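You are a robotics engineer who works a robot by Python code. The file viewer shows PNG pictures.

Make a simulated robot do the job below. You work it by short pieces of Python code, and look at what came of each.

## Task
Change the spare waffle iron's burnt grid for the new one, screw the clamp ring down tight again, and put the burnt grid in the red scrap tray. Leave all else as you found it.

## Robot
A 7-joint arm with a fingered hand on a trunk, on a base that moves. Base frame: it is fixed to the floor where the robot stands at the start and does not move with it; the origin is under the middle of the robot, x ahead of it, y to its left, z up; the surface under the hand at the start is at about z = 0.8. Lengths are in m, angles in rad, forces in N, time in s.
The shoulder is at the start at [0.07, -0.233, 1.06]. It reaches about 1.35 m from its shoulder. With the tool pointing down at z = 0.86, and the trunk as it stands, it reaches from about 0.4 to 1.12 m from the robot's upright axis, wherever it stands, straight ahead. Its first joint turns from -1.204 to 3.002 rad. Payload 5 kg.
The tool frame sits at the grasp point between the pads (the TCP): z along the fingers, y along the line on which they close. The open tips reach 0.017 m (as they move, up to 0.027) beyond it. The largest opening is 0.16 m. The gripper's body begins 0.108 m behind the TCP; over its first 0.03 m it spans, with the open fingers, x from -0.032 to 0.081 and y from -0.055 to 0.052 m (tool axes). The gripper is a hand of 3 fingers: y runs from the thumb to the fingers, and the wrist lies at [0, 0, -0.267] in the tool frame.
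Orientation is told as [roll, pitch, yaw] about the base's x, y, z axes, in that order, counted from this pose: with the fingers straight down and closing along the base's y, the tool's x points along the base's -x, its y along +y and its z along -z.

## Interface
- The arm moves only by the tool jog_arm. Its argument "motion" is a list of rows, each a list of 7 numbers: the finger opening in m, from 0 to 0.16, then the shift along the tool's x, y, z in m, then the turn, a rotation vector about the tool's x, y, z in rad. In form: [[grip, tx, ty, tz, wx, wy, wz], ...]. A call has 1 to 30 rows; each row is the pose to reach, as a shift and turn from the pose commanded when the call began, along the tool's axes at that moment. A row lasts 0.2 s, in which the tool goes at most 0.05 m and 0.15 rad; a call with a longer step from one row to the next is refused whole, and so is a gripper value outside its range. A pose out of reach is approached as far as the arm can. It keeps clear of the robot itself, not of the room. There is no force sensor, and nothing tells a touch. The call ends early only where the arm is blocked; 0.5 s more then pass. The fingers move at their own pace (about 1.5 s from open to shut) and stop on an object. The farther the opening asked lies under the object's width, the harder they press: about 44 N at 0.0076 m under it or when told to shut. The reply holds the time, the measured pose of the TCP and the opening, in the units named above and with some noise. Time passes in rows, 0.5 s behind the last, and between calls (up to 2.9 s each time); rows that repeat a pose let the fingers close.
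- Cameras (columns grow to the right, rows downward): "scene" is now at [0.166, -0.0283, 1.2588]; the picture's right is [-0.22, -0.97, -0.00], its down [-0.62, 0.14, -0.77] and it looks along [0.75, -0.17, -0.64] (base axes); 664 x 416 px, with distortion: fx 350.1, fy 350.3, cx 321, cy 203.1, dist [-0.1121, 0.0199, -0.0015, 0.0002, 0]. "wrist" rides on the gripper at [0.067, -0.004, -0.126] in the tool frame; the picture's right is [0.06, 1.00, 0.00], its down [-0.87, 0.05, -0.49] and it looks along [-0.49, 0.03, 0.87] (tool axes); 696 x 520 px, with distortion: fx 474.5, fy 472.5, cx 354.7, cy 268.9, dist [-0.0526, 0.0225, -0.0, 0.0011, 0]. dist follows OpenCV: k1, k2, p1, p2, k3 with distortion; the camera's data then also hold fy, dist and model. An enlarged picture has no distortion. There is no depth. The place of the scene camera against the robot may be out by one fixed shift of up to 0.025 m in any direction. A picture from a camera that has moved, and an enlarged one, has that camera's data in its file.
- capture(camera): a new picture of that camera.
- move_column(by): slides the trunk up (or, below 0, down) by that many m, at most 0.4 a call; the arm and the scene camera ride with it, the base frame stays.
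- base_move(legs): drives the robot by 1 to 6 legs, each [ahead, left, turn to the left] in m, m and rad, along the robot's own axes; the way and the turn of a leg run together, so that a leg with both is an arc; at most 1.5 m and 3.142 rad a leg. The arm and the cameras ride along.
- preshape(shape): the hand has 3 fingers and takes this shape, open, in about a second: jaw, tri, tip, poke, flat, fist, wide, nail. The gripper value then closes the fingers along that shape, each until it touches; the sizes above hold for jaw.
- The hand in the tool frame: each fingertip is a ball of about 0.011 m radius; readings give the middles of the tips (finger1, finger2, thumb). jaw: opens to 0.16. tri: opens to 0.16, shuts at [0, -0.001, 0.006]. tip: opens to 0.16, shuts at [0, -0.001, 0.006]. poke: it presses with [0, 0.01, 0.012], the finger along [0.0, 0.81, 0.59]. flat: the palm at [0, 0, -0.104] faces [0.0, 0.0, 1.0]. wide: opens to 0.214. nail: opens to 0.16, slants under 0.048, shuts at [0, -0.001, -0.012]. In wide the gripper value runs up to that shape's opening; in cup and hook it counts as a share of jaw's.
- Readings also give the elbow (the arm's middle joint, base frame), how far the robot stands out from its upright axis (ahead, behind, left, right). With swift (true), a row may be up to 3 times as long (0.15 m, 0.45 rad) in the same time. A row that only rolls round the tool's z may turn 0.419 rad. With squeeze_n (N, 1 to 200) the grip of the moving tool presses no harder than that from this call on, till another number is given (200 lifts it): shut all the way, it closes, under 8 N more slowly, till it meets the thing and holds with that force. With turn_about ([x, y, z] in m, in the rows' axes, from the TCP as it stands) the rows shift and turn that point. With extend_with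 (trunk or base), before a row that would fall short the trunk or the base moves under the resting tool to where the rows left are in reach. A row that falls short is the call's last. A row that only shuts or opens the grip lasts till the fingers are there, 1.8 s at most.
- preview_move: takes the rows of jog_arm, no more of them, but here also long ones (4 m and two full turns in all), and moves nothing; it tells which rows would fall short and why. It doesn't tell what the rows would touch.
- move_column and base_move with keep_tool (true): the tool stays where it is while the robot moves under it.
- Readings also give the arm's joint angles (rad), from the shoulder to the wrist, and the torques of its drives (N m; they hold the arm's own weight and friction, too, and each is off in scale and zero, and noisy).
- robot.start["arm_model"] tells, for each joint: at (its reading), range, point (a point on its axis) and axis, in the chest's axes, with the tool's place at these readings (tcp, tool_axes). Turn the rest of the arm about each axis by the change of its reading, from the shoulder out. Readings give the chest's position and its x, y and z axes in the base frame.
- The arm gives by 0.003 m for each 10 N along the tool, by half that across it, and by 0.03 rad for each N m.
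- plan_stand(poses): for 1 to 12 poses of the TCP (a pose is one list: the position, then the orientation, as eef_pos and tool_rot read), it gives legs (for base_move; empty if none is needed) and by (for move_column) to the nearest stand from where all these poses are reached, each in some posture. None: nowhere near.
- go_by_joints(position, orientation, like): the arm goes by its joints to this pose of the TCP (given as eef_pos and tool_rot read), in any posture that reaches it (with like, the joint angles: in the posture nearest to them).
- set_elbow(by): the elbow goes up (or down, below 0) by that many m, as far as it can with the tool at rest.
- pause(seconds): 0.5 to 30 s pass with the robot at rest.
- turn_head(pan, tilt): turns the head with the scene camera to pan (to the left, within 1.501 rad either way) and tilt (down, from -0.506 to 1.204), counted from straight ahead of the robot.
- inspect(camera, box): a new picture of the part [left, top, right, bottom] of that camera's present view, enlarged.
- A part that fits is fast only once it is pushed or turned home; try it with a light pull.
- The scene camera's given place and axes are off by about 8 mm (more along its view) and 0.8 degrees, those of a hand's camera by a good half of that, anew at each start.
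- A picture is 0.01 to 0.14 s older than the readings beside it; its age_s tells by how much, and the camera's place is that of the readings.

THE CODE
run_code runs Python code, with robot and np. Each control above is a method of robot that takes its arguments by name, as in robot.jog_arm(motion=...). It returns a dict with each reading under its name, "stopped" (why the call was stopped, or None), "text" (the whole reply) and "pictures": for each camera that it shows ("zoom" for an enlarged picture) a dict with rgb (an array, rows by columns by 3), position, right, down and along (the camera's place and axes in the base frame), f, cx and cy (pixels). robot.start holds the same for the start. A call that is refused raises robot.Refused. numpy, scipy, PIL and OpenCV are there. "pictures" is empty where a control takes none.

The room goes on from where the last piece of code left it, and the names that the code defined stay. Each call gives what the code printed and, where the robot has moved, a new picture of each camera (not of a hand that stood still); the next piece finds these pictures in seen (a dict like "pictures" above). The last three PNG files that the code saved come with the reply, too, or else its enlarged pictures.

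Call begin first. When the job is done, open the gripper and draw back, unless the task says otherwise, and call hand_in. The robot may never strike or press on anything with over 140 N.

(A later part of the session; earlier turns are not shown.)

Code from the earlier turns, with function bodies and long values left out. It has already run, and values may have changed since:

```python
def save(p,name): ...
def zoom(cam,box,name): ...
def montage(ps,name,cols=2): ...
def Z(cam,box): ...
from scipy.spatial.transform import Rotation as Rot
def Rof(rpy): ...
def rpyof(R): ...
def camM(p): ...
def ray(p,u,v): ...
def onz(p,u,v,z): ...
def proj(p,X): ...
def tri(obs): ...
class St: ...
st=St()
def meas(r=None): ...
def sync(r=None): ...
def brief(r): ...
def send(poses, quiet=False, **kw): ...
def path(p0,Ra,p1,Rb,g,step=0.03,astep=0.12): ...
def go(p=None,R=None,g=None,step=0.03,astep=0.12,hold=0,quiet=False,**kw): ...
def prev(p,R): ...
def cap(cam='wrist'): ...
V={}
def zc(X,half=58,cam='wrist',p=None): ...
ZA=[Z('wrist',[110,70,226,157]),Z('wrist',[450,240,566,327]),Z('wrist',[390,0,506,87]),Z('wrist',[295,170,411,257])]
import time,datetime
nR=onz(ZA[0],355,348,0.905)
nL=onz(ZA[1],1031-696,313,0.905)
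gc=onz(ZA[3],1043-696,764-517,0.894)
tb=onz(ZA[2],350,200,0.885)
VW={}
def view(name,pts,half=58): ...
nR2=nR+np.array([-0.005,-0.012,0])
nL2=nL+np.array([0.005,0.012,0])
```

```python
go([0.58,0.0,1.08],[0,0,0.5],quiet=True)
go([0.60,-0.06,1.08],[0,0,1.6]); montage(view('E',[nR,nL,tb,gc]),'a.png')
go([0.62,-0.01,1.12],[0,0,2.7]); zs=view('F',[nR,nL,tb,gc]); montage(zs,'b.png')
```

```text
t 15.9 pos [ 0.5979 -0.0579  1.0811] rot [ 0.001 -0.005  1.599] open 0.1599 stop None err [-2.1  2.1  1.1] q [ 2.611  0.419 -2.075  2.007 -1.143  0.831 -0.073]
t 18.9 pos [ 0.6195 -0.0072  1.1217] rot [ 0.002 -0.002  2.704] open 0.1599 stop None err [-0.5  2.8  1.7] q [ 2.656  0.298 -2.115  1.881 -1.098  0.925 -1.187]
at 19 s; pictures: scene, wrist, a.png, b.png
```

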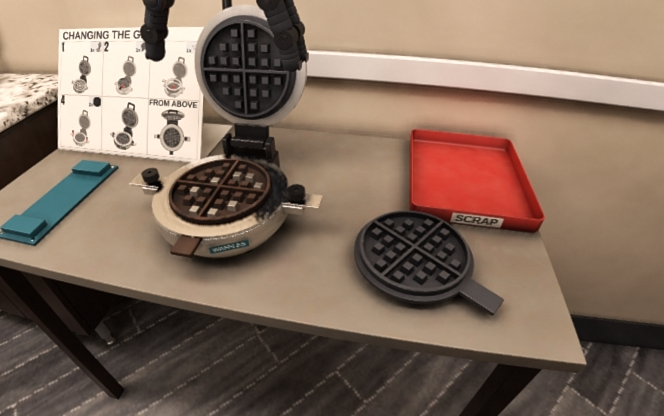

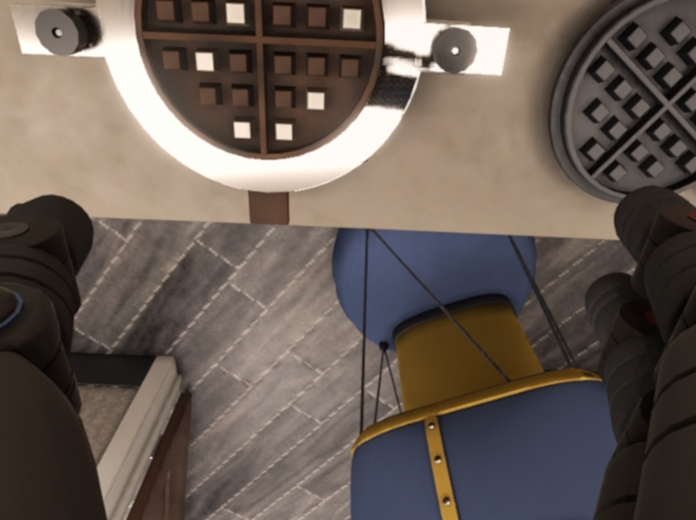

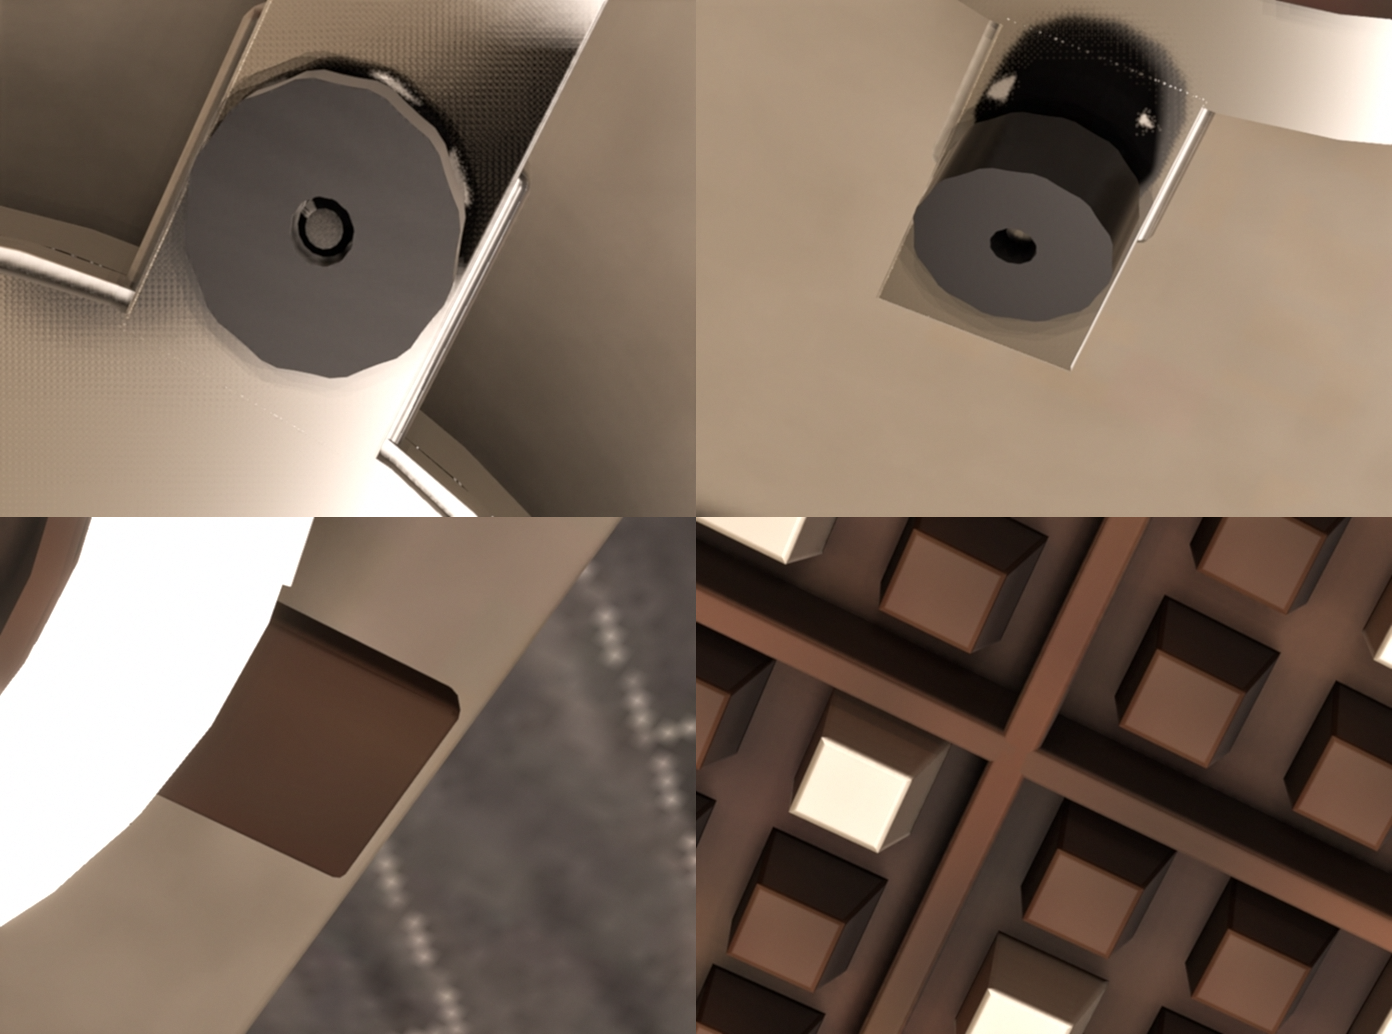

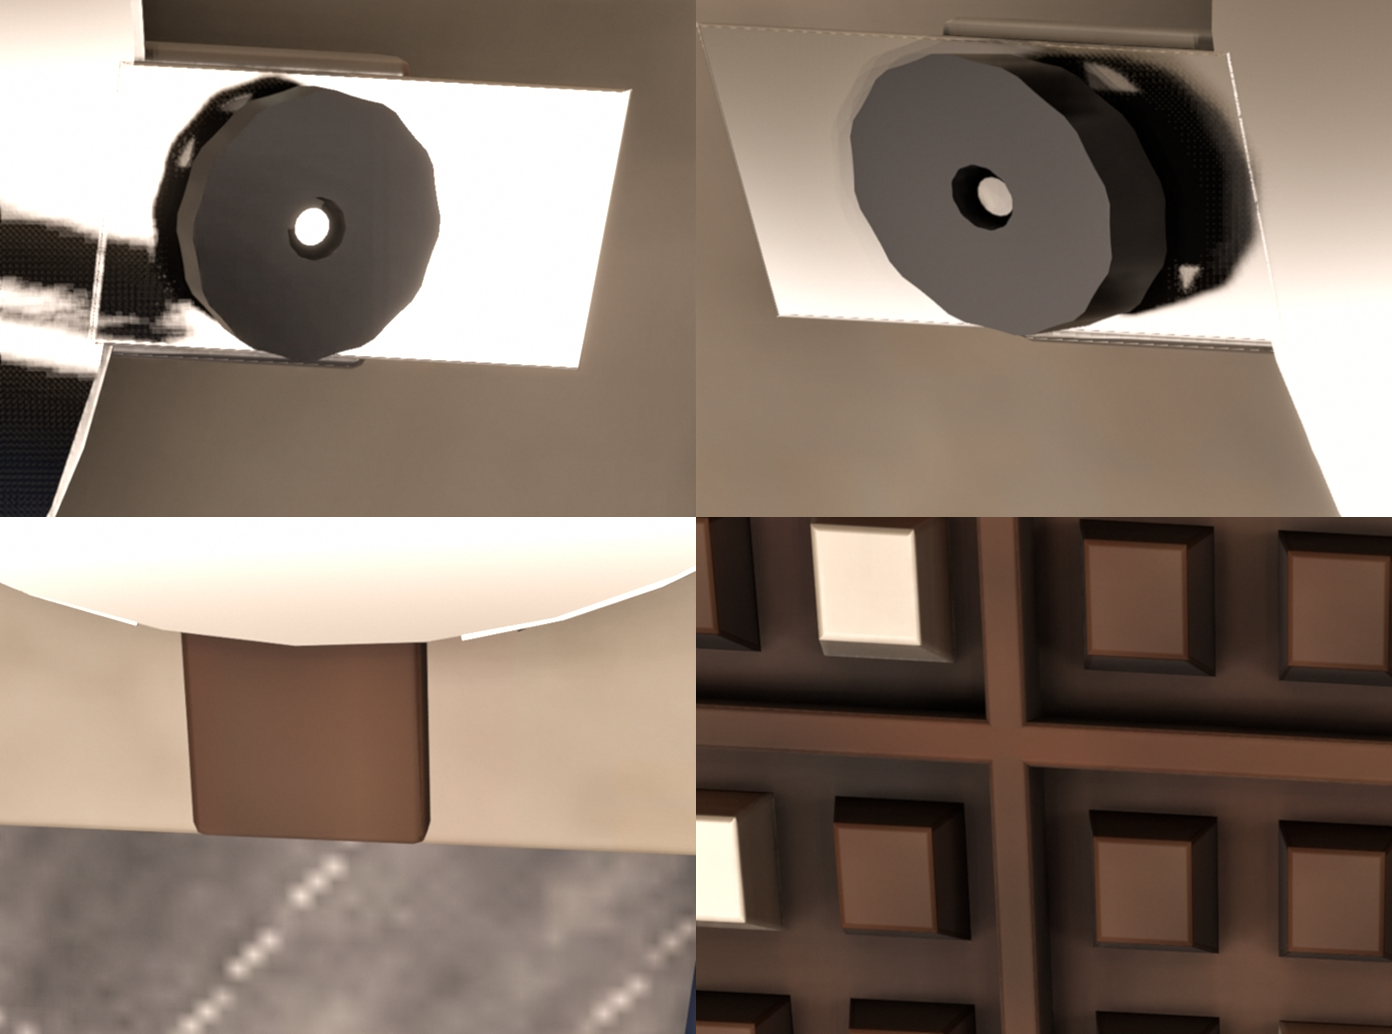

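```python
from scipy.optimize import least_squares
def mo(view,u,v,W=696,H=517):
    k=int(u>=W)+2*int(v>=H); return (view,VW[view]['z'][k],u-W*(k%2),v-H*(k//2))
print(VW['A']['z'][0]['rgb'].shape,VW['B']['z'][0]['rgb'].shape)
OBS=dict(
nR=dict(A=(355,348),B=(380,353),C=(450,210),D=(452,227),E=(322,231),F=(317,227)),
nL=dict(A=(1031,313),B=(999,200),C=(979,276),D=(965,220),E=(1013,245),F=(982,197)),
gc=dict(A=(1043,764),B=(1025,762),C=(1075,759),D=(1057,741),E=(1016,754),F=(1007,742)),
RFo=dict(A=(113,20),C=(196,137),D=(153,14),F=(579,368)),
RBo=dict(A=(41,273),B=(109,21),C=(318,290),D=(215,180),F=(631,91)),
LFo=dict(A=(1292,269),B=(1149,234),D=(1267,56),E=(1072,369),F=(778,316)),
LBo=dict(A=(1151,436),B=(973,281),C=(1273,204),D=(1169,203),E=(878,296)))
O={n:[mo(k,*uv) for k,uv in d.items()] for n,d in OBS.items()}
for n in O: print(n,*tri([o[1:] for o in O[n]]))
def corr(p,c,dv=None):
    q=dict(p); M=camM(p); pos=np.array(p['position'])+M@c[:3]; M=M@Rot.from_rotvec(c[3:6]).as_matrix()
    if dv is not None: pos=pos+dv[:3]; M=Rot.from_rotvec(dv[3:]).as_matrix()@M
    q['position']=pos;q['right'],q['down'],q['along']=M.T; return q
def BA(O):
    names=list(O); views=sorted({o[0] for n in O for o in O[n]})
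    x0=np.r_[np.zeros(6),np.zeros(6*len(views)),np.concatenate([tri([o[1:] for o in O[n]])[0] for n in names])]
    def f(x):
        c=x[:6];dv=x[6:6+6*len(views)].reshape(-1,6);X=x[6+6*len(views):].reshape(-1,3)
        r=[c[:3]/0.004,c[3:]/0.008,(dv[:,:3]/0.0005).ravel(),(dv[:,3:]/0.0012).ravel()]
        for i,n in enumerate(names):
            for vw,p,u,v in O[n]:
                r.append((proj(corr(p,c,dv[views.index(vw)]),X[i])[0]-[u,v])/1.5)
        return np.concatenate(r)
    s=least_squares(f,x0,x_scale=0.001); cov=np.linalg.inv(s.jac.T@s.jac); sd=np.sqrt(np.diag(cov))
    print('cost',2*s.cost,len(s.fun)-len(x0),'c',s.x[:6],'sd',sd[:6]); print(s.x[6:6+6*len(views)].reshape(-1,6)*1000)
    X=s.x[6+6*len(views):].reshape(-1,3); sX=sd[6+6*len(views):].reshape(-1,3)
    for n,a,b in zip(names,X,sX): print(n,a,b)
    return s.x[:6],dict(zip(names,X)),dict(zip(views,s.x[6:6+6*len(views)].reshape(-1,6)))
CC,PT,DV=BA(O)
```

```text
(517, 696, 3) (517, 696, 3)
nR [ 0.6286 -0.089   0.8966] [0.0011 0.0007 0.0007 0.0024 0.0014 0.0034]
nL [0.7417 0.1588 0.8961] [0.0018 0.0003 0.001  0.0017 0.0015 0.0033]
gc [0.685  0.0348 0.8851] [0.0013 0.0004 0.0006 0.0021 0.0011 0.0035]
RFo [ 0.5972 -0.118   0.8786] [0.0011 0.0009 0.0022 0.0032]
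RBo [ 0.6261 -0.1315  0.8785] [0.0009 0.001  0.0007 0.0023 0.0036]
LFo [0.744  0.2018 0.877 ] [0.0021 0.0002 0.0018 0.0011 0.0033]
LBo [0.7722 0.1878 0.8772] [0.0011 0.0005 0.0005 0.0009 0.0019]
cost 32.885081714721636 53 c [ 0.0009 -0.0001  0.0019  0.0022  0.0026  0.001 ] sd [0.0007 0.0011 0.0021 0.0016 0.0022 0.0031]
[[ 0.1014 -0.0211  0.6229  0.5654 -0.6971 -0.6817]
 [ 0.1865 -0.1262  0.0147  0.0038 -0.6424 -1.1015]
 [-0.5856  0.0265 -0.096   0.5115  1.1561 -1.0319]
 [ 0.2938  0.3439 -0.288  -0.4359  0.5109  1.3334]
 [ 0.212   0.2103  0.1564  0.4181 -0.4389  0.5617]
 [-0.2081 -0.4334 -0.41   -1.0471  0.2378  0.8023]]
nR [ 0.6286 -0.0883  0.8942] [0.0005 0.0006 0.0019]
nL [0.7413 0.1595 0.894 ] [0.0008 0.0008 0.0019]
gc [0.6848 0.0356 0.8828] [0.0004 0.0004 0.0019]
RFo [ 0.5978 -0.1178  0.8755] [0.0006 0.0007 0.0019]
RBo [ 0.6264 -0.131   0.8757] [0.0006 0.0008 0.002 ]
LFo [0.7432 0.2023 0.8752] [0.001  0.001  0.0019]
LBo [0.772  0.1893 0.8753] [0.001 0.001 0.002]
at 19 s; pictures: none, as the robot has not moved
```

```python
def C(p): return corr(p,CC)
IY=-np.arctan2(*(PT['nL']-PT['nR'])[:2]); IC=(PT['nL']+PT['nR'])/2; IC[2]=0
ex=np.array([np.cos(IY),np.sin(IY),0]); ey=np.array([-np.sin(IY),np.cos(IY),0]); ez=np.array([0,0,1.])
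def toI(X): X=np.array(X)-IC; return np.array([X@ex,X@ey,X[2]])
def frI(a,b,z): return IC+a*ex+b*ey+z*ez
print(IY,IC)
def full(name):
    r=robot.pause(seconds=0.5); st.last=r
    p=cap(); z=Z('wrist',[0,0,696,520]); 
    qs=[Z('wrist',b) for b in ([0,0,348,260],[348,0,696,260],[0,260,348,520],[348,260,696,520])]
    VW[name]=dict(full=p,z=qs,pose=meas(r)); return qs
go([0.55,-0.15,1.10],[0,0,0.8],quiet=True)
go([0.47,-0.30,1.02],[0,0,-0.43]); montage(full('G'),'a.png')
go([0.52,-0.36,1.02],[0,0,1.1]); montage(full('H'),'b.png')
```

```text
-0.4267005668023162 [0.6849 0.0356 0.    ]
t 25.6 pos [ 0.4691 -0.2973  1.0199] rot [ 0.003  0.001 -0.429] open 0.1599 stop None err [-0.9  2.7 -0.1] q [ 2.738  0.929 -2.136  2.388 -1.41   0.742  1.751]
t 29.2 pos [ 0.5203 -0.358   1.0228] rot [0.005 0.001 1.101] open 0.1599 stop None err [0.3 2.  2.8] q [ 2.78   0.942 -2.3    2.255 -1.457  0.686 -0.007]
at 30 s; pictures: scene, wrist, a.png, b.png
```

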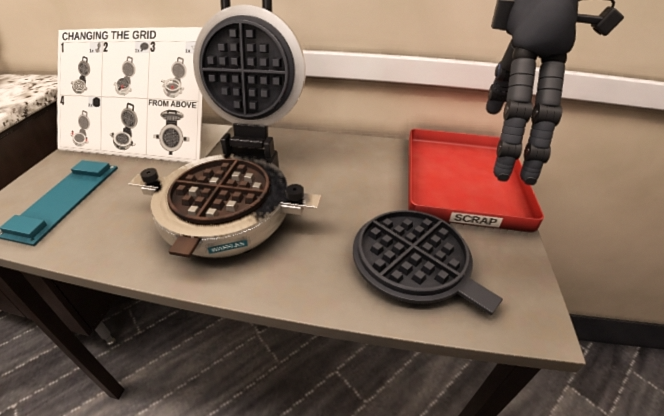

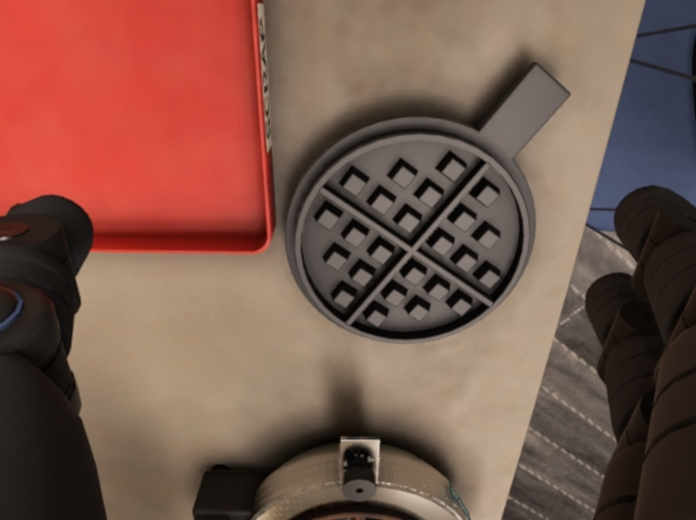

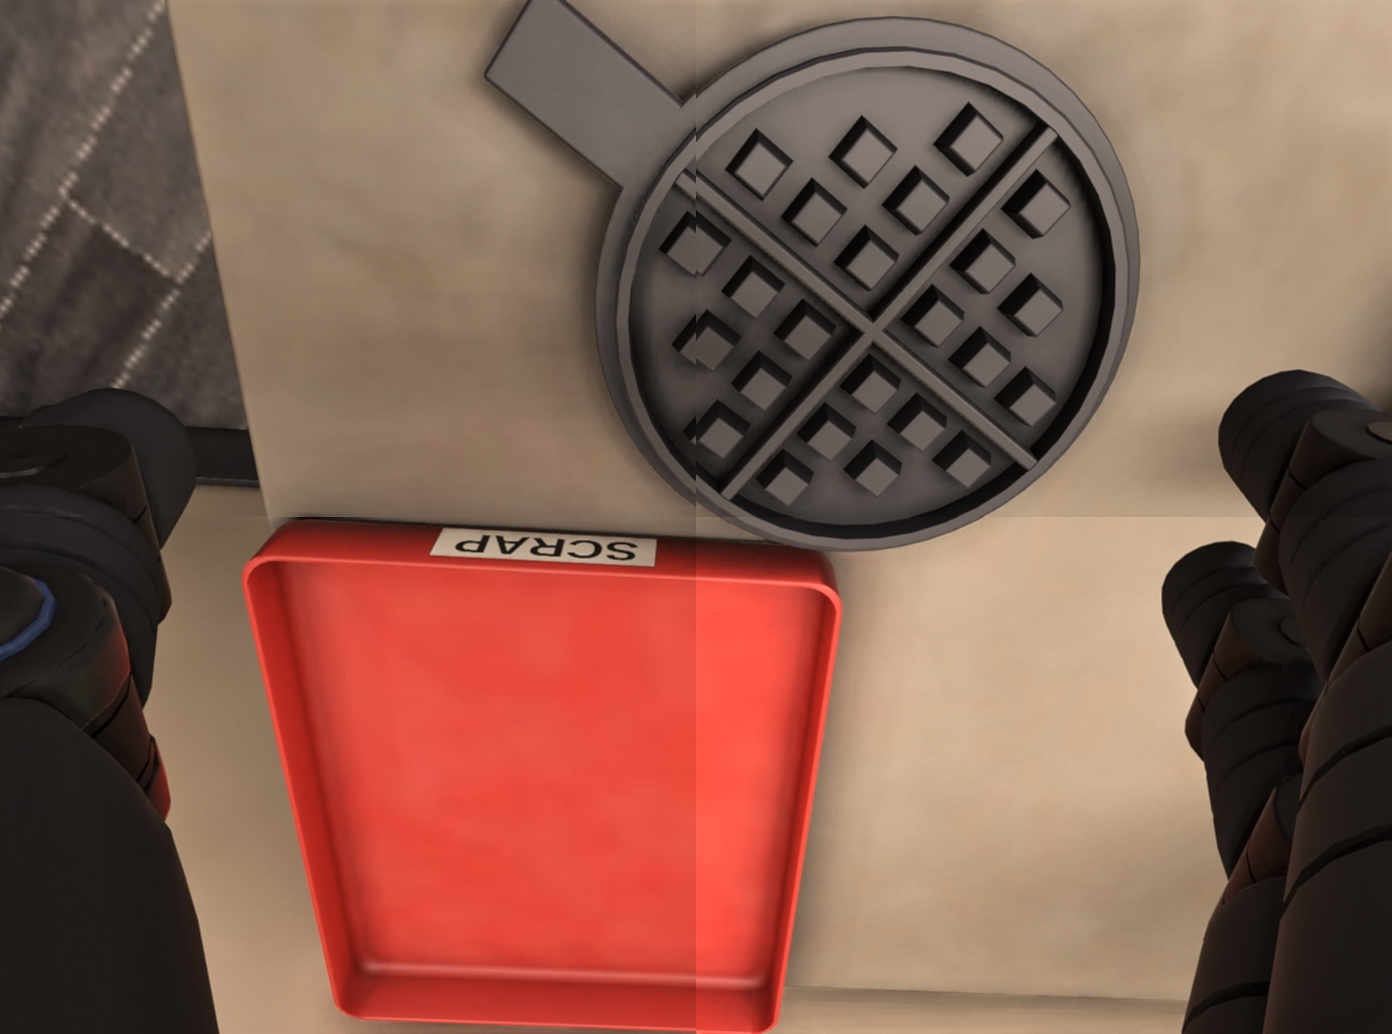

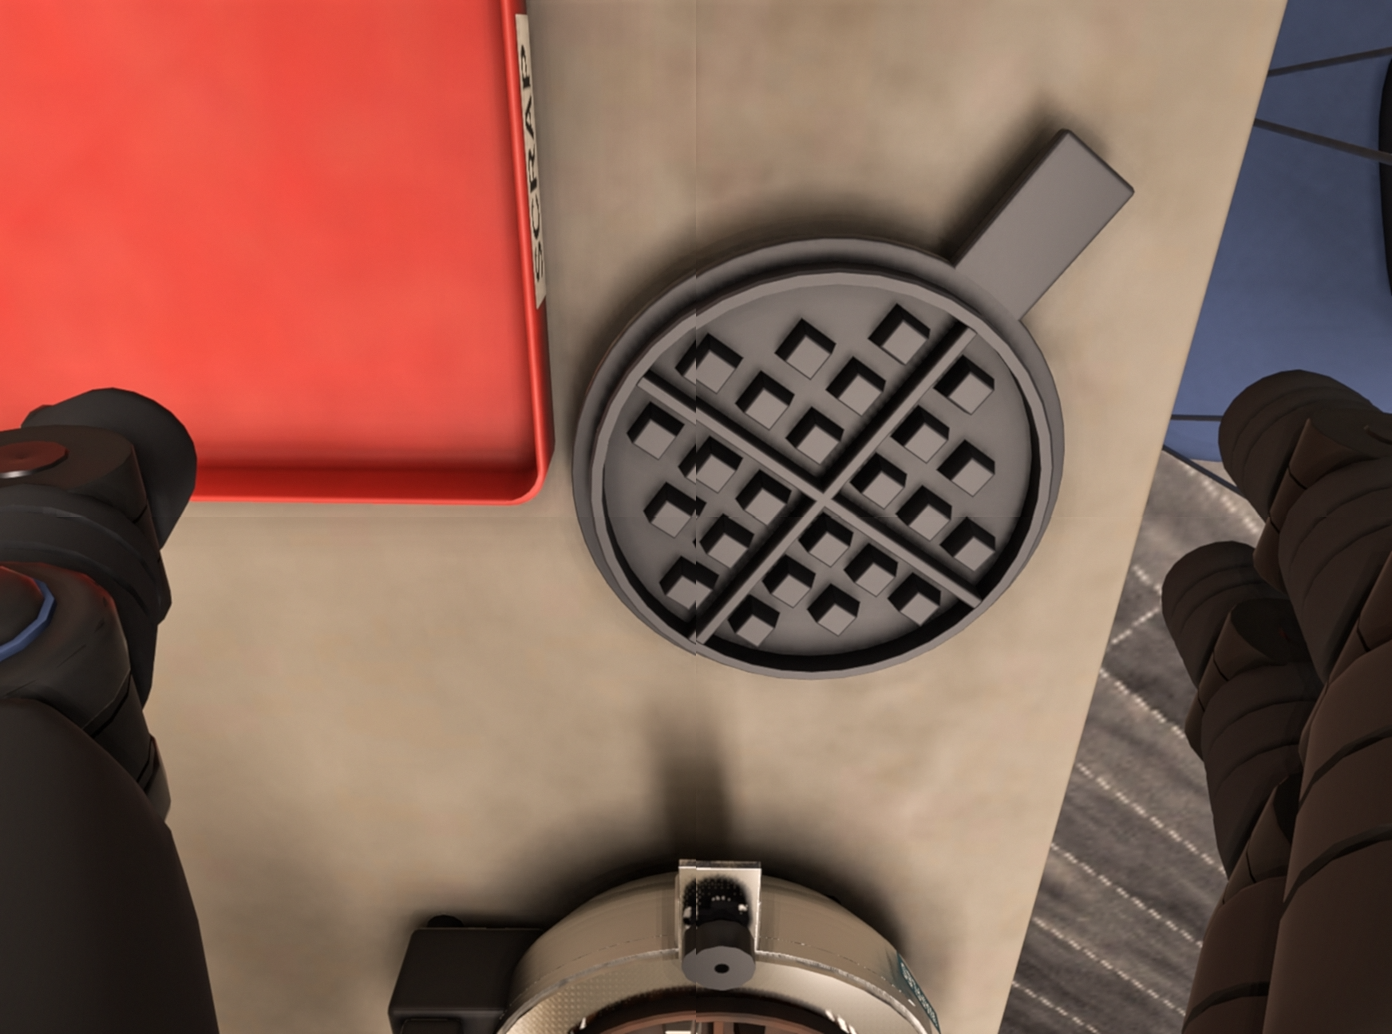

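```python
def ob(view,u,v):
    _,p,u,v=mo(view,u,v,*VW[view]['z'][0]['rgb'].shape[1::-1]); return (corr(p,CC,DV.get(view)),u,v)
def T(**kw): return tri([ob(k,*uv) for k,uv in kw.items()])
def OZ(view,u,v,z): return onz(*ob(view,u,v),z)
print('newc',T(G=(871,329),H=(824,495)))
print('tabcorner',T(G=(486,75),H=(1066,131)))
print('tabroot1',T(G=(622,186),H=(955,267)))
print('tabroot2',T(G=(684,108),H=(1022,319)))
print('label',T(G=(656,566),H=(535,306)), T(G=(430,555),H=(516,15)),T(G=(658,540),H=(546,300)))
def circ(P):
    P=np.array(P)[:,:2];A=np.c_[2*P,np.ones(len(P))];s=np.linalg.lstsq(A,(P**2).sum(1),rcond=None)[0]
    r=np.sqrt(s[2]+s[:2]@s[:2]);return s[:2],r,np.round(np.linalg.norm(P-s[:2],axis=1)-r,4)
go([0.50,-0.25,1.02],[0,0,0.3],quiet=True)
print(prev([0.42,-0.22,0.92],[0,-0.7,-0.43]))
```

```text
newc (array([ 0.5136, -0.2555,  0.8349]), array([0.0003, 0.0003]))
tabcorner (array([ 0.396 , -0.3431,  0.8239]), array([0.0006, 0.0006]))
tabroot1 (array([ 0.4417, -0.3159,  0.8255]), array([0.0007, 0.0007]))
tabroot2 (array([ 0.4261, -0.2885,  0.8269]), array([0.0005, 0.0005]))
label (array([ 0.5796, -0.3614,  0.8279]), array([0.0003, 0.0003])) (array([ 0.5407, -0.4421,  0.8326]), array([0.0002, 0.0002])) (array([ 0.578 , -0.3597,  0.812 ]), array([0.001, 0.001]))
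would fall short: row 1 (row 1: joint 4 at its end (1 is at the shoulder); short by 0.097 m and 0.733 rad; the last pose is in reach with the trunk moved by -0.3 m; with extend_with the robot looks for a place from which the rows are in reach)
fingertips at the last pose, as now bent (base frame): [[0.449, -0.133, 0.907], [0.47, -0.143, 0.926], [0.383, -0.303, 0.917]]
at 32 s; pictures: scene, wrist
```

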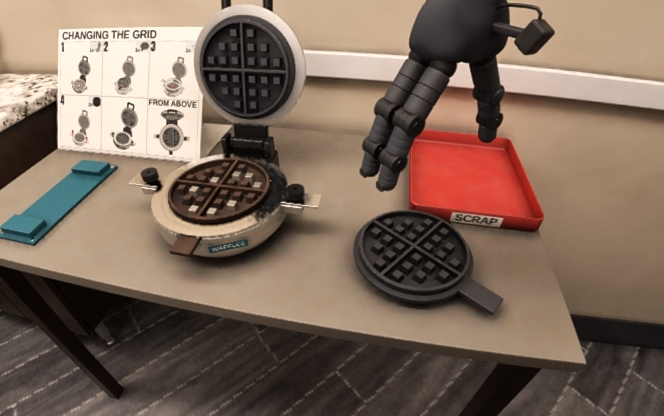

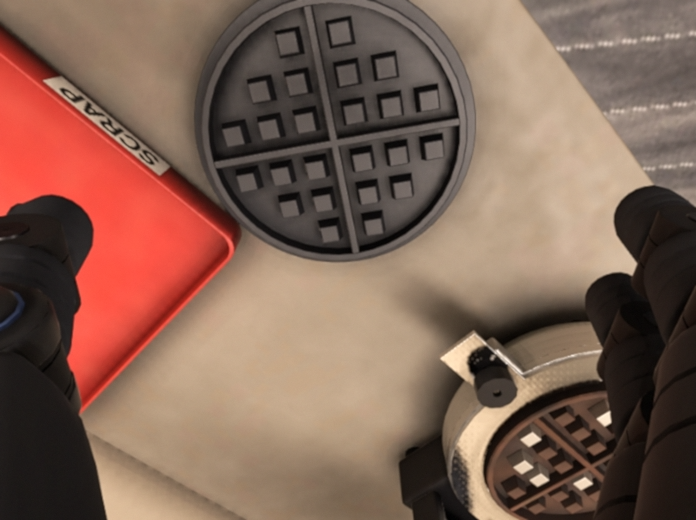

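```python
NG=T(G=(871,329),H=(824,495))[0]
print('rim outer G',circ([OZ('G',u,v,.835) for u,v in [(890,52),(1128,270),(617,300),(850,551),(1040,480)]]))
print('flange G',circ([OZ('G',u,v,.8255) for u,v in [(890,18),(1139,255),(597,300),(1040,60),(740,60)]]))
print('flange H',circ([OZ('H',u,v,.8255) for u,v in [(830,239),(1064,440),(576,470),(640,315)]]))
pa=C(VW['A']['full'])
print('ring outer A',circ([onz(pa,u,v,.8755) for u,v in [(196,190),(510,180),(350,38),(365,331),(240,80),(470,88)]]))
print('rim outer A',circ([onz(pa,u,v,.883) for u,v in [(237,195),(470,198),(352,91),(352,308)]]))
print('nut R',circ([OZ('E',u,v,.8942) for u,v in [(185,230),(460,250),(320,78),(335,378)]]))
print('tab A',[toI(OZ('A',u,v,.872)) for u,v in [(300,527),(545,680),(150,815),(386,958)]])
print('tab F',[toI(OZ('F',u,v,.872)) for u,v in [(197,835),(423,842),(182,635),(418,643)]])
print('tab C',[toI(OZ('C',u,v,.872)) for u,v in [(220,688),(476,560),(358,940),(600,830)]])
print('newtab',[OZ('H',u,v,.8255) for u,v in [(1068,130),(1135,191),(957,267),(1022,319)]])
print('tray',[OZ('G',u,v,.836) for u,v in [(243,560),(845,588),(337,1015),(778,1034-1)]])
print('table edges',[OZ('H',u,v,.8) for u,v in [(1287,0),(1008,1033)]],[OZ('G',u,v,.8) for u,v in [(165,0),(268,515),(800,985),(1180,998)]])
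go([0.58,0.0,1.09],[0,0,0.0],quiet=True)
go([0.66,0.33,1.04],[0,0,-0.43]); montage(full('I'),'a.png')
go([0.72,0.30,1.04],[0,0,1.1]); montage(full('J'),'b.png')
```

```text
rim outer G (array([ 0.5158, -0.2554]), np.float64(0.08689542629452814), array([ 0.0002, -0.0005, -0.    , -0.0003,  0.0006]))
flange G (array([ 0.5127, -0.2549]), np.float64(0.0936640897677666), array([-0.0006, -0.    , -0.0001,  0.0003,  0.0004]))
flange H (array([ 0.5136, -0.2556]), np.float64(0.09340577912190531), array([-0.0004,  0.0001, -0.0003,  0.0006]))
ring outer A (array([0.6834, 0.0354]), np.float64(0.11574564181103465), array([ 0.    ,  0.0008, -0.0008, -0.0004,  0.0007, -0.0005]))
rim outer A (array([0.6843, 0.0362]), np.float64(0.08489440756125906), array([ 0.0001,  0.0001, -0.0001, -0.0001]))
nut R (array([ 0.6285, -0.0882]), np.float64(0.014582739650665564), array([-0., -0.,  0.,  0.]))
tab A [array([-0.1467, -0.0164,  0.872 ]), array([-0.1471,  0.0155,  0.872 ]), array([-0.1151, -0.0159,  0.872 ]), array([-0.1151,  0.0161,  0.872 ])]
tab F [array([-0.1471,  0.016 ,  0.872 ]), array([-0.1467, -0.0166,  0.872 ]), array([-0.1167,  0.0163,  0.872 ]), array([-0.1163, -0.0165,  0.872 ])]
tab C [array([-0.1468, -0.0161,  0.872 ]), array([-0.1474,  0.0174,  0.872 ]), array([-0.1146, -0.0158,  0.872 ]), array([-0.1147,  0.0167,  0.872 ])]
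newtab [array([ 0.3964, -0.3432,  0.8255]), array([ 0.38  , -0.3156,  0.8255]), array([ 0.4416, -0.3152,  0.8255]), array([ 0.4254, -0.2882,  0.8255])]
tray [array([ 0.5147, -0.5105,  0.836 ]), array([ 0.6111, -0.2947,  0.836 ]), array([ 0.7801, -0.6337,  0.836 ]), array([ 0.8794, -0.4149,  0.836 ])]
table edges [array([ 0.3137, -0.3475,  0.8   ]), array([0.5404, 0.1653, 0.8   ])] [array([ 0.3376, -0.4365,  0.8   ]), array([ 0.5121, -0.515 ,  0.8   ]), array([ 0.8943, -0.4037,  0.8   ]), array([ 0.9882, -0.1934,  0.8   ])]
t 37.4 pos [0.6593 0.3318 1.0393] rot [ 0.    -0.002 -0.43 ] open 0.1599 stop None err [-0.7  1.8 -0.7] q [ 2.363 -0.229 -1.906  1.346 -1.227  0.86   2.023]
t 41.0 pos [0.719  0.3026 1.0391] rot [0.004 0.001 1.103] open 0.1599 stop None err [-1.   2.6 -0.9] q [ 2.447 -0.251 -2.155  1.319 -0.941  1.012  0.545]
at 41 s; pictures: scene, wrist, a.png, b.png
```

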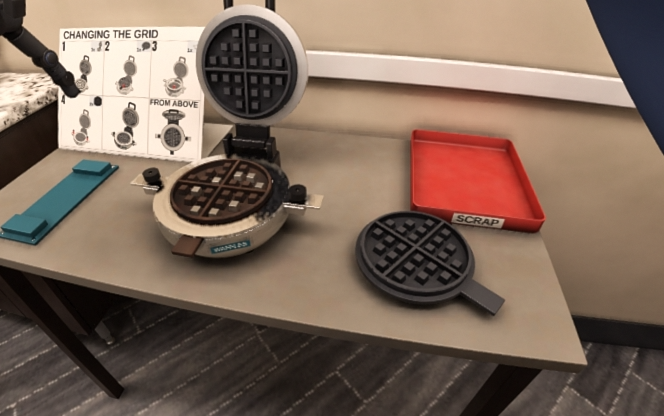

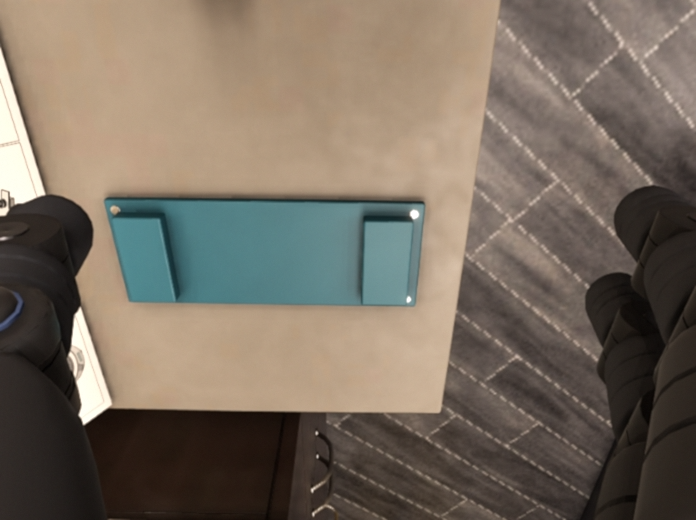

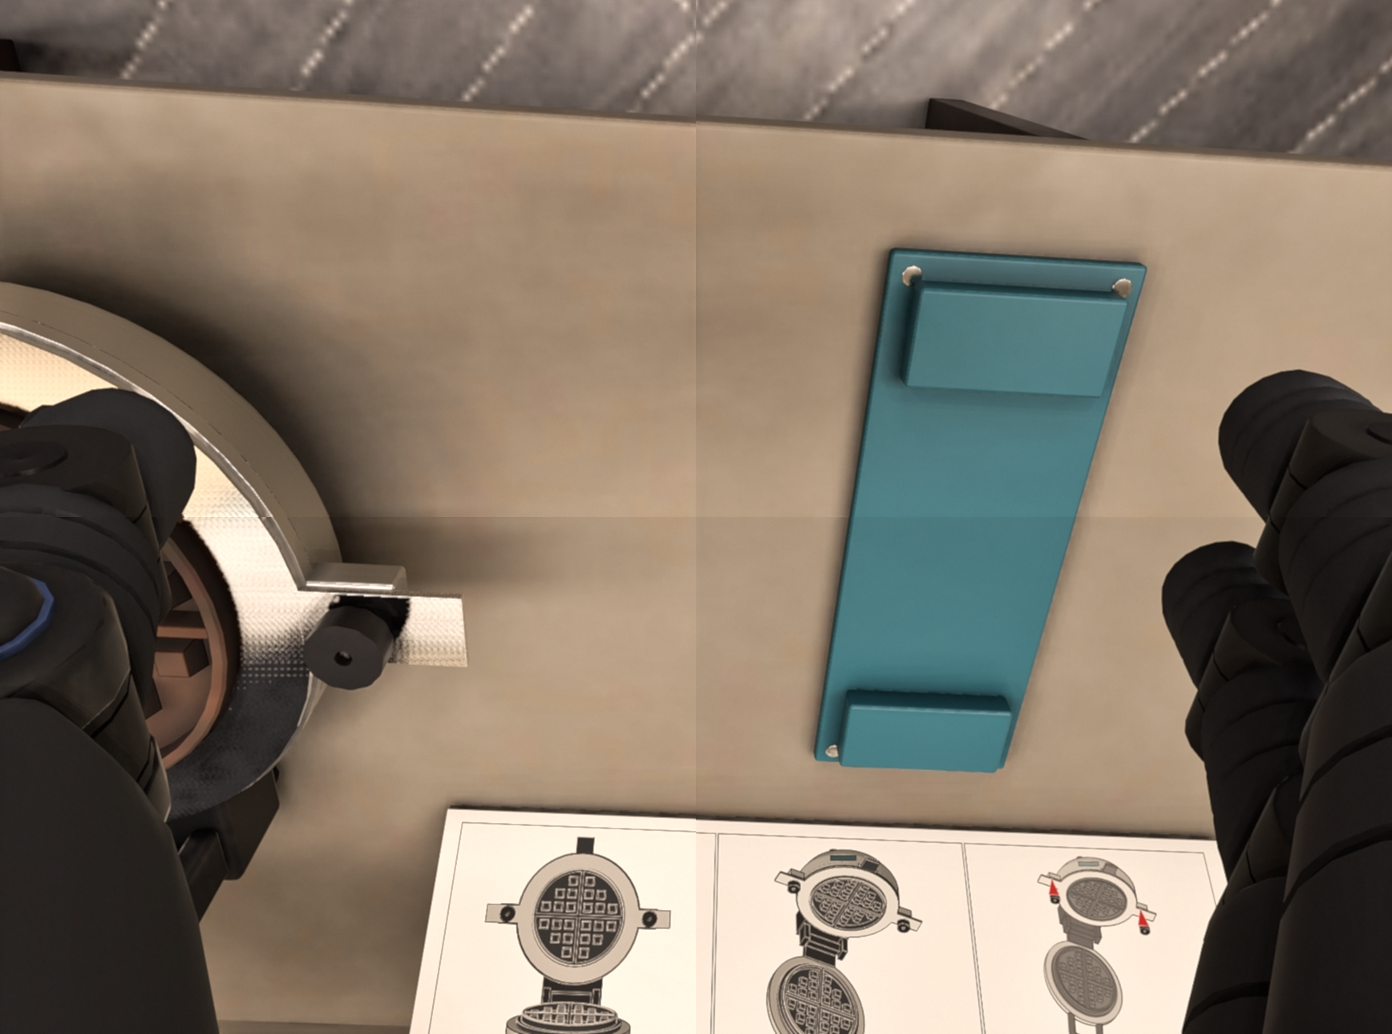

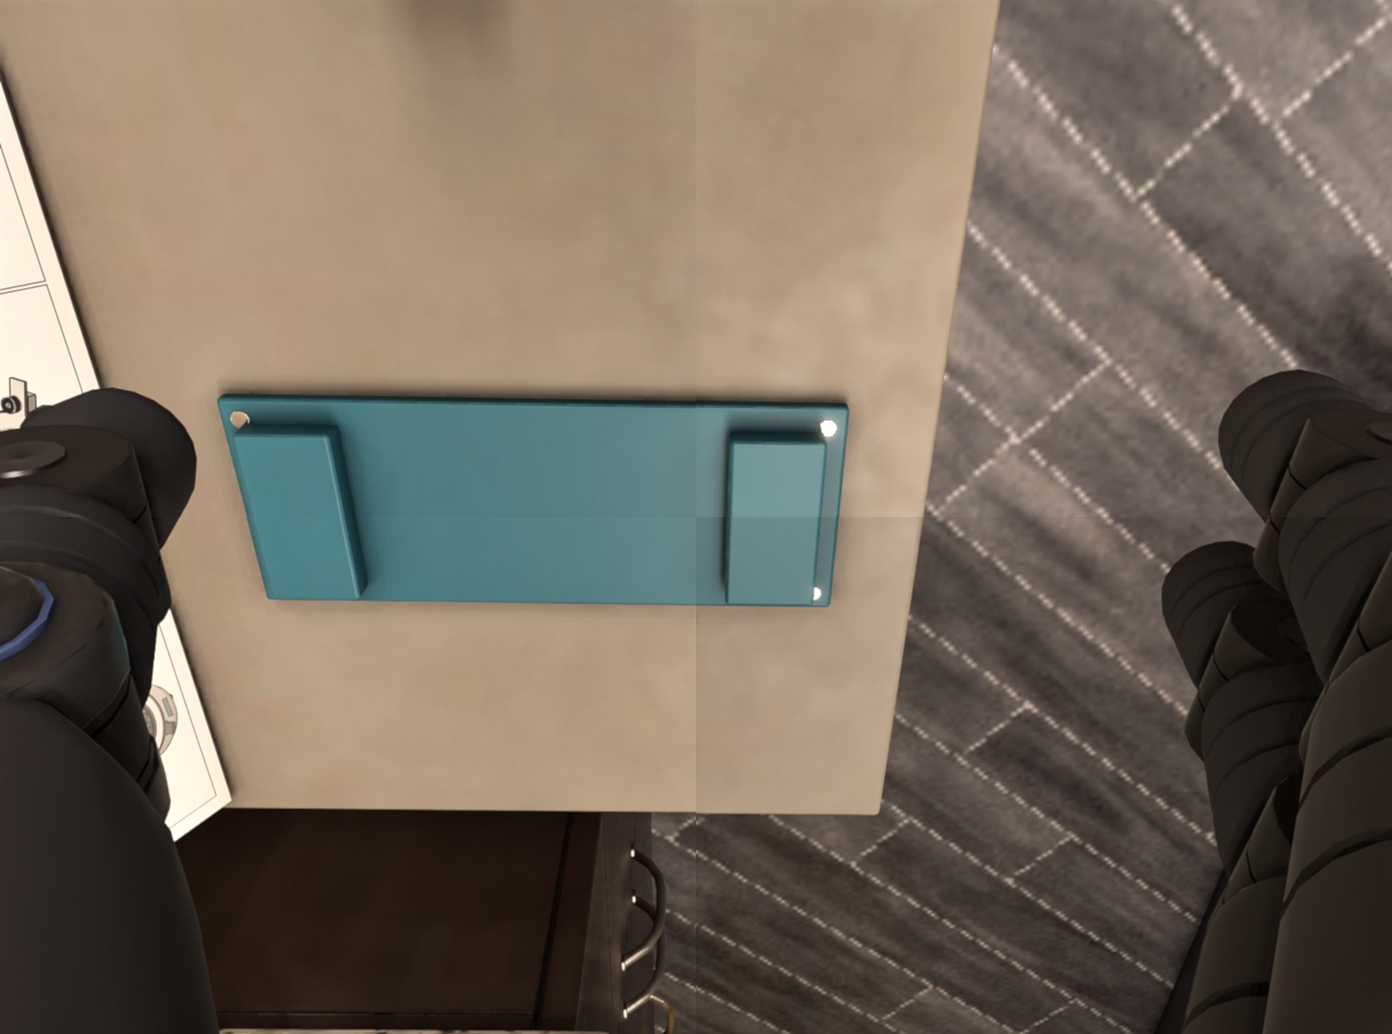

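```python
for n,a,b in [('boltFR',(912,275),(828,428)),('boltFL',(1121,287),(817,593)),('boltBR',(832,751),(238,418)),('padF_FR',(921,289),(825,443)),('padF_BR',(909,385),(733,441)),('padF_BL',(1101,394),(729,603)),('padB_FR',(849,705),(330,434)),('padB_BR',(841,766),(234,433)),('padB_FL',(1011,714),(360,597)),('plateFR',(892,251),(848,406))]:
    X,res=T(I=a,J=b); print(n,X,toI(X),res)
print('table corner',toI(OZ('J',880,814,.8)),toI(OZ('J',998,0,.8)),'card',toI(OZ('I',448,808,.8)),toI(OZ('J',232,800,.8)))
print('newgrid',toI(NG),[toI(OZ('G',u,v,.836)) for u,v in [(243,560),(845,588),(337,1015),(778,1034-1)]])
print(toI([0,0,0]))
print(st.last['text'])
```

```text
boltFR [0.7059 0.398  0.8108] [-0.1309  0.3386  0.8108] [0.0005 0.0005]
boltFL [0.7378 0.4709 0.8148] [-0.132   0.4181  0.8148] [0.0007 0.0007]
boltBR [0.926  0.2971 0.8113] [0.1112 0.3378 0.8113] [0.0002 0.0002]
padF_FR [0.7087 0.3985 0.8225] [-0.1286  0.3402  0.8225] [0.0004 0.0004]
padF_BR [0.7436 0.384  0.8211] [-0.0908  0.3414  0.8211] [0.0012 0.0012]
padF_BL [0.7744 0.4543 0.8235] [-0.0918  0.4182  0.8235] [0.0004 0.0004]
padB_FR [0.8874 0.3155 0.8256] [0.0684 0.3386 0.8256] [0.0007 0.0007]
padB_BR [0.9234 0.3002 0.825 ] [0.1076 0.3395 0.825 ] [0.0011 0.0011]
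padB_FL [0.9204 0.3863 0.826 ] [0.0692 0.4167 0.826 ] [0.0008 0.0008]
plateFR [0.6951 0.3935 0.8077] [-0.1389  0.33    0.8077] [0.0006 0.0006]
table corner [-0.1804  0.5717  0.8   ] [-0.1785  0.1826  0.8   ] card [0.1754 0.1375 0.8   ] [0.1723 0.5676 0.8   ]
newgrid [-0.0355 -0.3359  0.8349] [array([ 0.0711, -0.5676,  0.836 ]), array([ 0.0695, -0.3312,  0.836 ]), array([ 0.3637, -0.5699,  0.836 ]), array([ 0.3635, -0.3297,  0.836 ])]
[-0.6088 -0.3159  0.    ]
time: 41.5
eef_pos: [0.7187, 0.3026, 1.0393]
tool_rot: [0.001, -0.001, 1.101]
opening: 0.1599
shape: jaw
fingertips: [[0.0153, 0.0911, 0.0057], [-0.015, 0.0911, 0.0055], [0.0007, -0.0917, 0.005]]
joint angles: [2.449, -0.251, -2.155, 1.319, -0.941, 1.011, 0.548]
joint torques: [42.56, 20.4, 3.14, -19.79, -0.77, -0.03, -0.13]
elbow: [0.4301, -0.0637, 1.4602]
trunk travel left (down, up): [-0.45, 0.49]
robot x, y, heading: [0.0005, -0.0003, 0.001]
stands out: [0.819, 0.28, 0.372, 0.317]
chest position: [0.0043, 0.0001, 1.061]
chest axes: [[1.0, 0.0, -0.0042], [0.0, 1.0, 0.0001], [0.0042, -0.0001, 1.0]]
head pan, tilt: [-0.225, 0.684]
at 41 s; pictures: none, as the robot has not moved
```

```python
go([0.60,0.15,1.08],[0,0,0.3],quiet=True)
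go([0.56,-0.15,1.04],[0,0,-0.3])
ims=[]
def tips(r=None): return np.array((r or st.last)['fingertips'])
def handshot():
    p=cap('scene'); u,v=proj(p,st.p+[0,0,0.04])[0]
    return Z('scene',[int(u-100),max(0,int(v-62)),int(u+100),max(0,int(v-62))+125])
for sh in ['jaw','tri','tip','nail']:
    r=robot.preshape(shape=sh); st.g=0.16
    for g in [0.1,0.05,0.03,0.0]:
        r=go(g=g,quiet=True); print(sh,g,r['opening'],tips().ravel())
        if g==0.03: ims.append(handshot())
r=robot.preshape(shape='wide'); print(r['opening'],tips(r).ravel()); ims.append(handshot())
for g in [0.2,0.185,0.17]:
    r=go(g=g,quiet=True); print('wide',g,r['opening'],tips().ravel())
ims.append(handshot())
montage(ims,'a.png')
```

```text
t 46.0 pos [ 0.5551 -0.1476  1.041 ] rot [ 0.004  0.    -0.297] open 0.1599 stop None err [-4.9  2.4  1. ] q [ 2.58   0.614 -2.042  2.185 -1.239  0.74   1.798]
jaw 0.1 0.0975 [ 0.0154  0.0602  0.0062 -0.015   0.0601  0.0058 -0.0001 -0.0607  0.0051]
jaw 0.05 0.0473 [ 0.0142  0.0345  0.0077 -0.015   0.0357  0.007  -0.0003 -0.0358  0.0056]
jaw 0.03 0.03 [ 0.0154  0.0248  0.006  -0.0147  0.0254  0.0056 -0.0003 -0.0259  0.0035]
jaw 0.0 0.0 [ 0.0153  0.0039  0.0043 -0.0146  0.0039  0.0052 -0.0005 -0.0056  0.0039]
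tri 0.1 0.0993 [ 0.0151  0.0591  0.0071 -0.0164  0.0588  0.0065  0.0011 -0.0628  0.0057]
tri 0.05 0.0491 [ 0.015   0.0348  0.0069 -0.0147  0.0349  0.0059 -0.001  -0.0364  0.0055]
tri 0.03 0.0273 [ 0.0152  0.0251  0.006  -0.0156  0.0245  0.0059  0.0008 -0.026   0.0051]
tri 0.0 0.0 [ 0.0154  0.0062  0.0048 -0.015   0.006   0.0056 -0.0001 -0.0044  0.0024]
tip 0.1 0.0983 [ 0.0146  0.0591  0.0054 -0.0151  0.0589  0.0052 -0.0004 -0.0614  0.0047]
tip 0.05 0.0489 [ 0.0151  0.0336  0.0058 -0.0145  0.034   0.006  -0.0002 -0.0357  0.0048]
tip 0.03 0.0254 [ 0.0149  0.0196  0.0047 -0.0156  0.0197  0.0038  0.0002 -0.0192  0.0018]
tip 0.0 0.0 [ 0.0159  0.0051  0.0038 -0.0154  0.0049  0.0049 -0.0005 -0.0023  0.0015]
nail 0.1 0.1005 [ 0.0154  0.0606  0.0065 -0.0154  0.0605  0.0055 -0.0003 -0.0629  0.0044]
nail 0.05 0.0496 [ 0.0147  0.0336 -0.0103 -0.0157  0.0346 -0.0105 -0.0005 -0.0368 -0.0092]
nail 0.03 0.027 [ 0.0151  0.0229 -0.0126 -0.0154  0.0248 -0.013   0.0004 -0.0248 -0.0142]
nail 0.0 0.0 [ 0.015   0.0028 -0.015  -0.0158  0.0028 -0.0144 -0.0001 -0.0053 -0.0156]
0.2083 [ 0.015   0.1153 -0.0092 -0.0145  0.1149 -0.0091  0.0006 -0.1141 -0.0117]
wide 0.2 0.1986 [ 0.0153  0.1115 -0.0084 -0.0151  0.1107 -0.0087  0.0008 -0.1119 -0.0097]
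wide 0.185 0.1822 [ 0.0148  0.1014 -0.0018 -0.0153  0.1014 -0.0007  0.     -0.1039 -0.0018]
wide 0.17 0.1672 [ 0.0148  0.0952  0.0046 -0.015   0.0959  0.0038  0.     -0.0966  0.002 ]
at 80 s; pictures: scene, wrist, a.png
```

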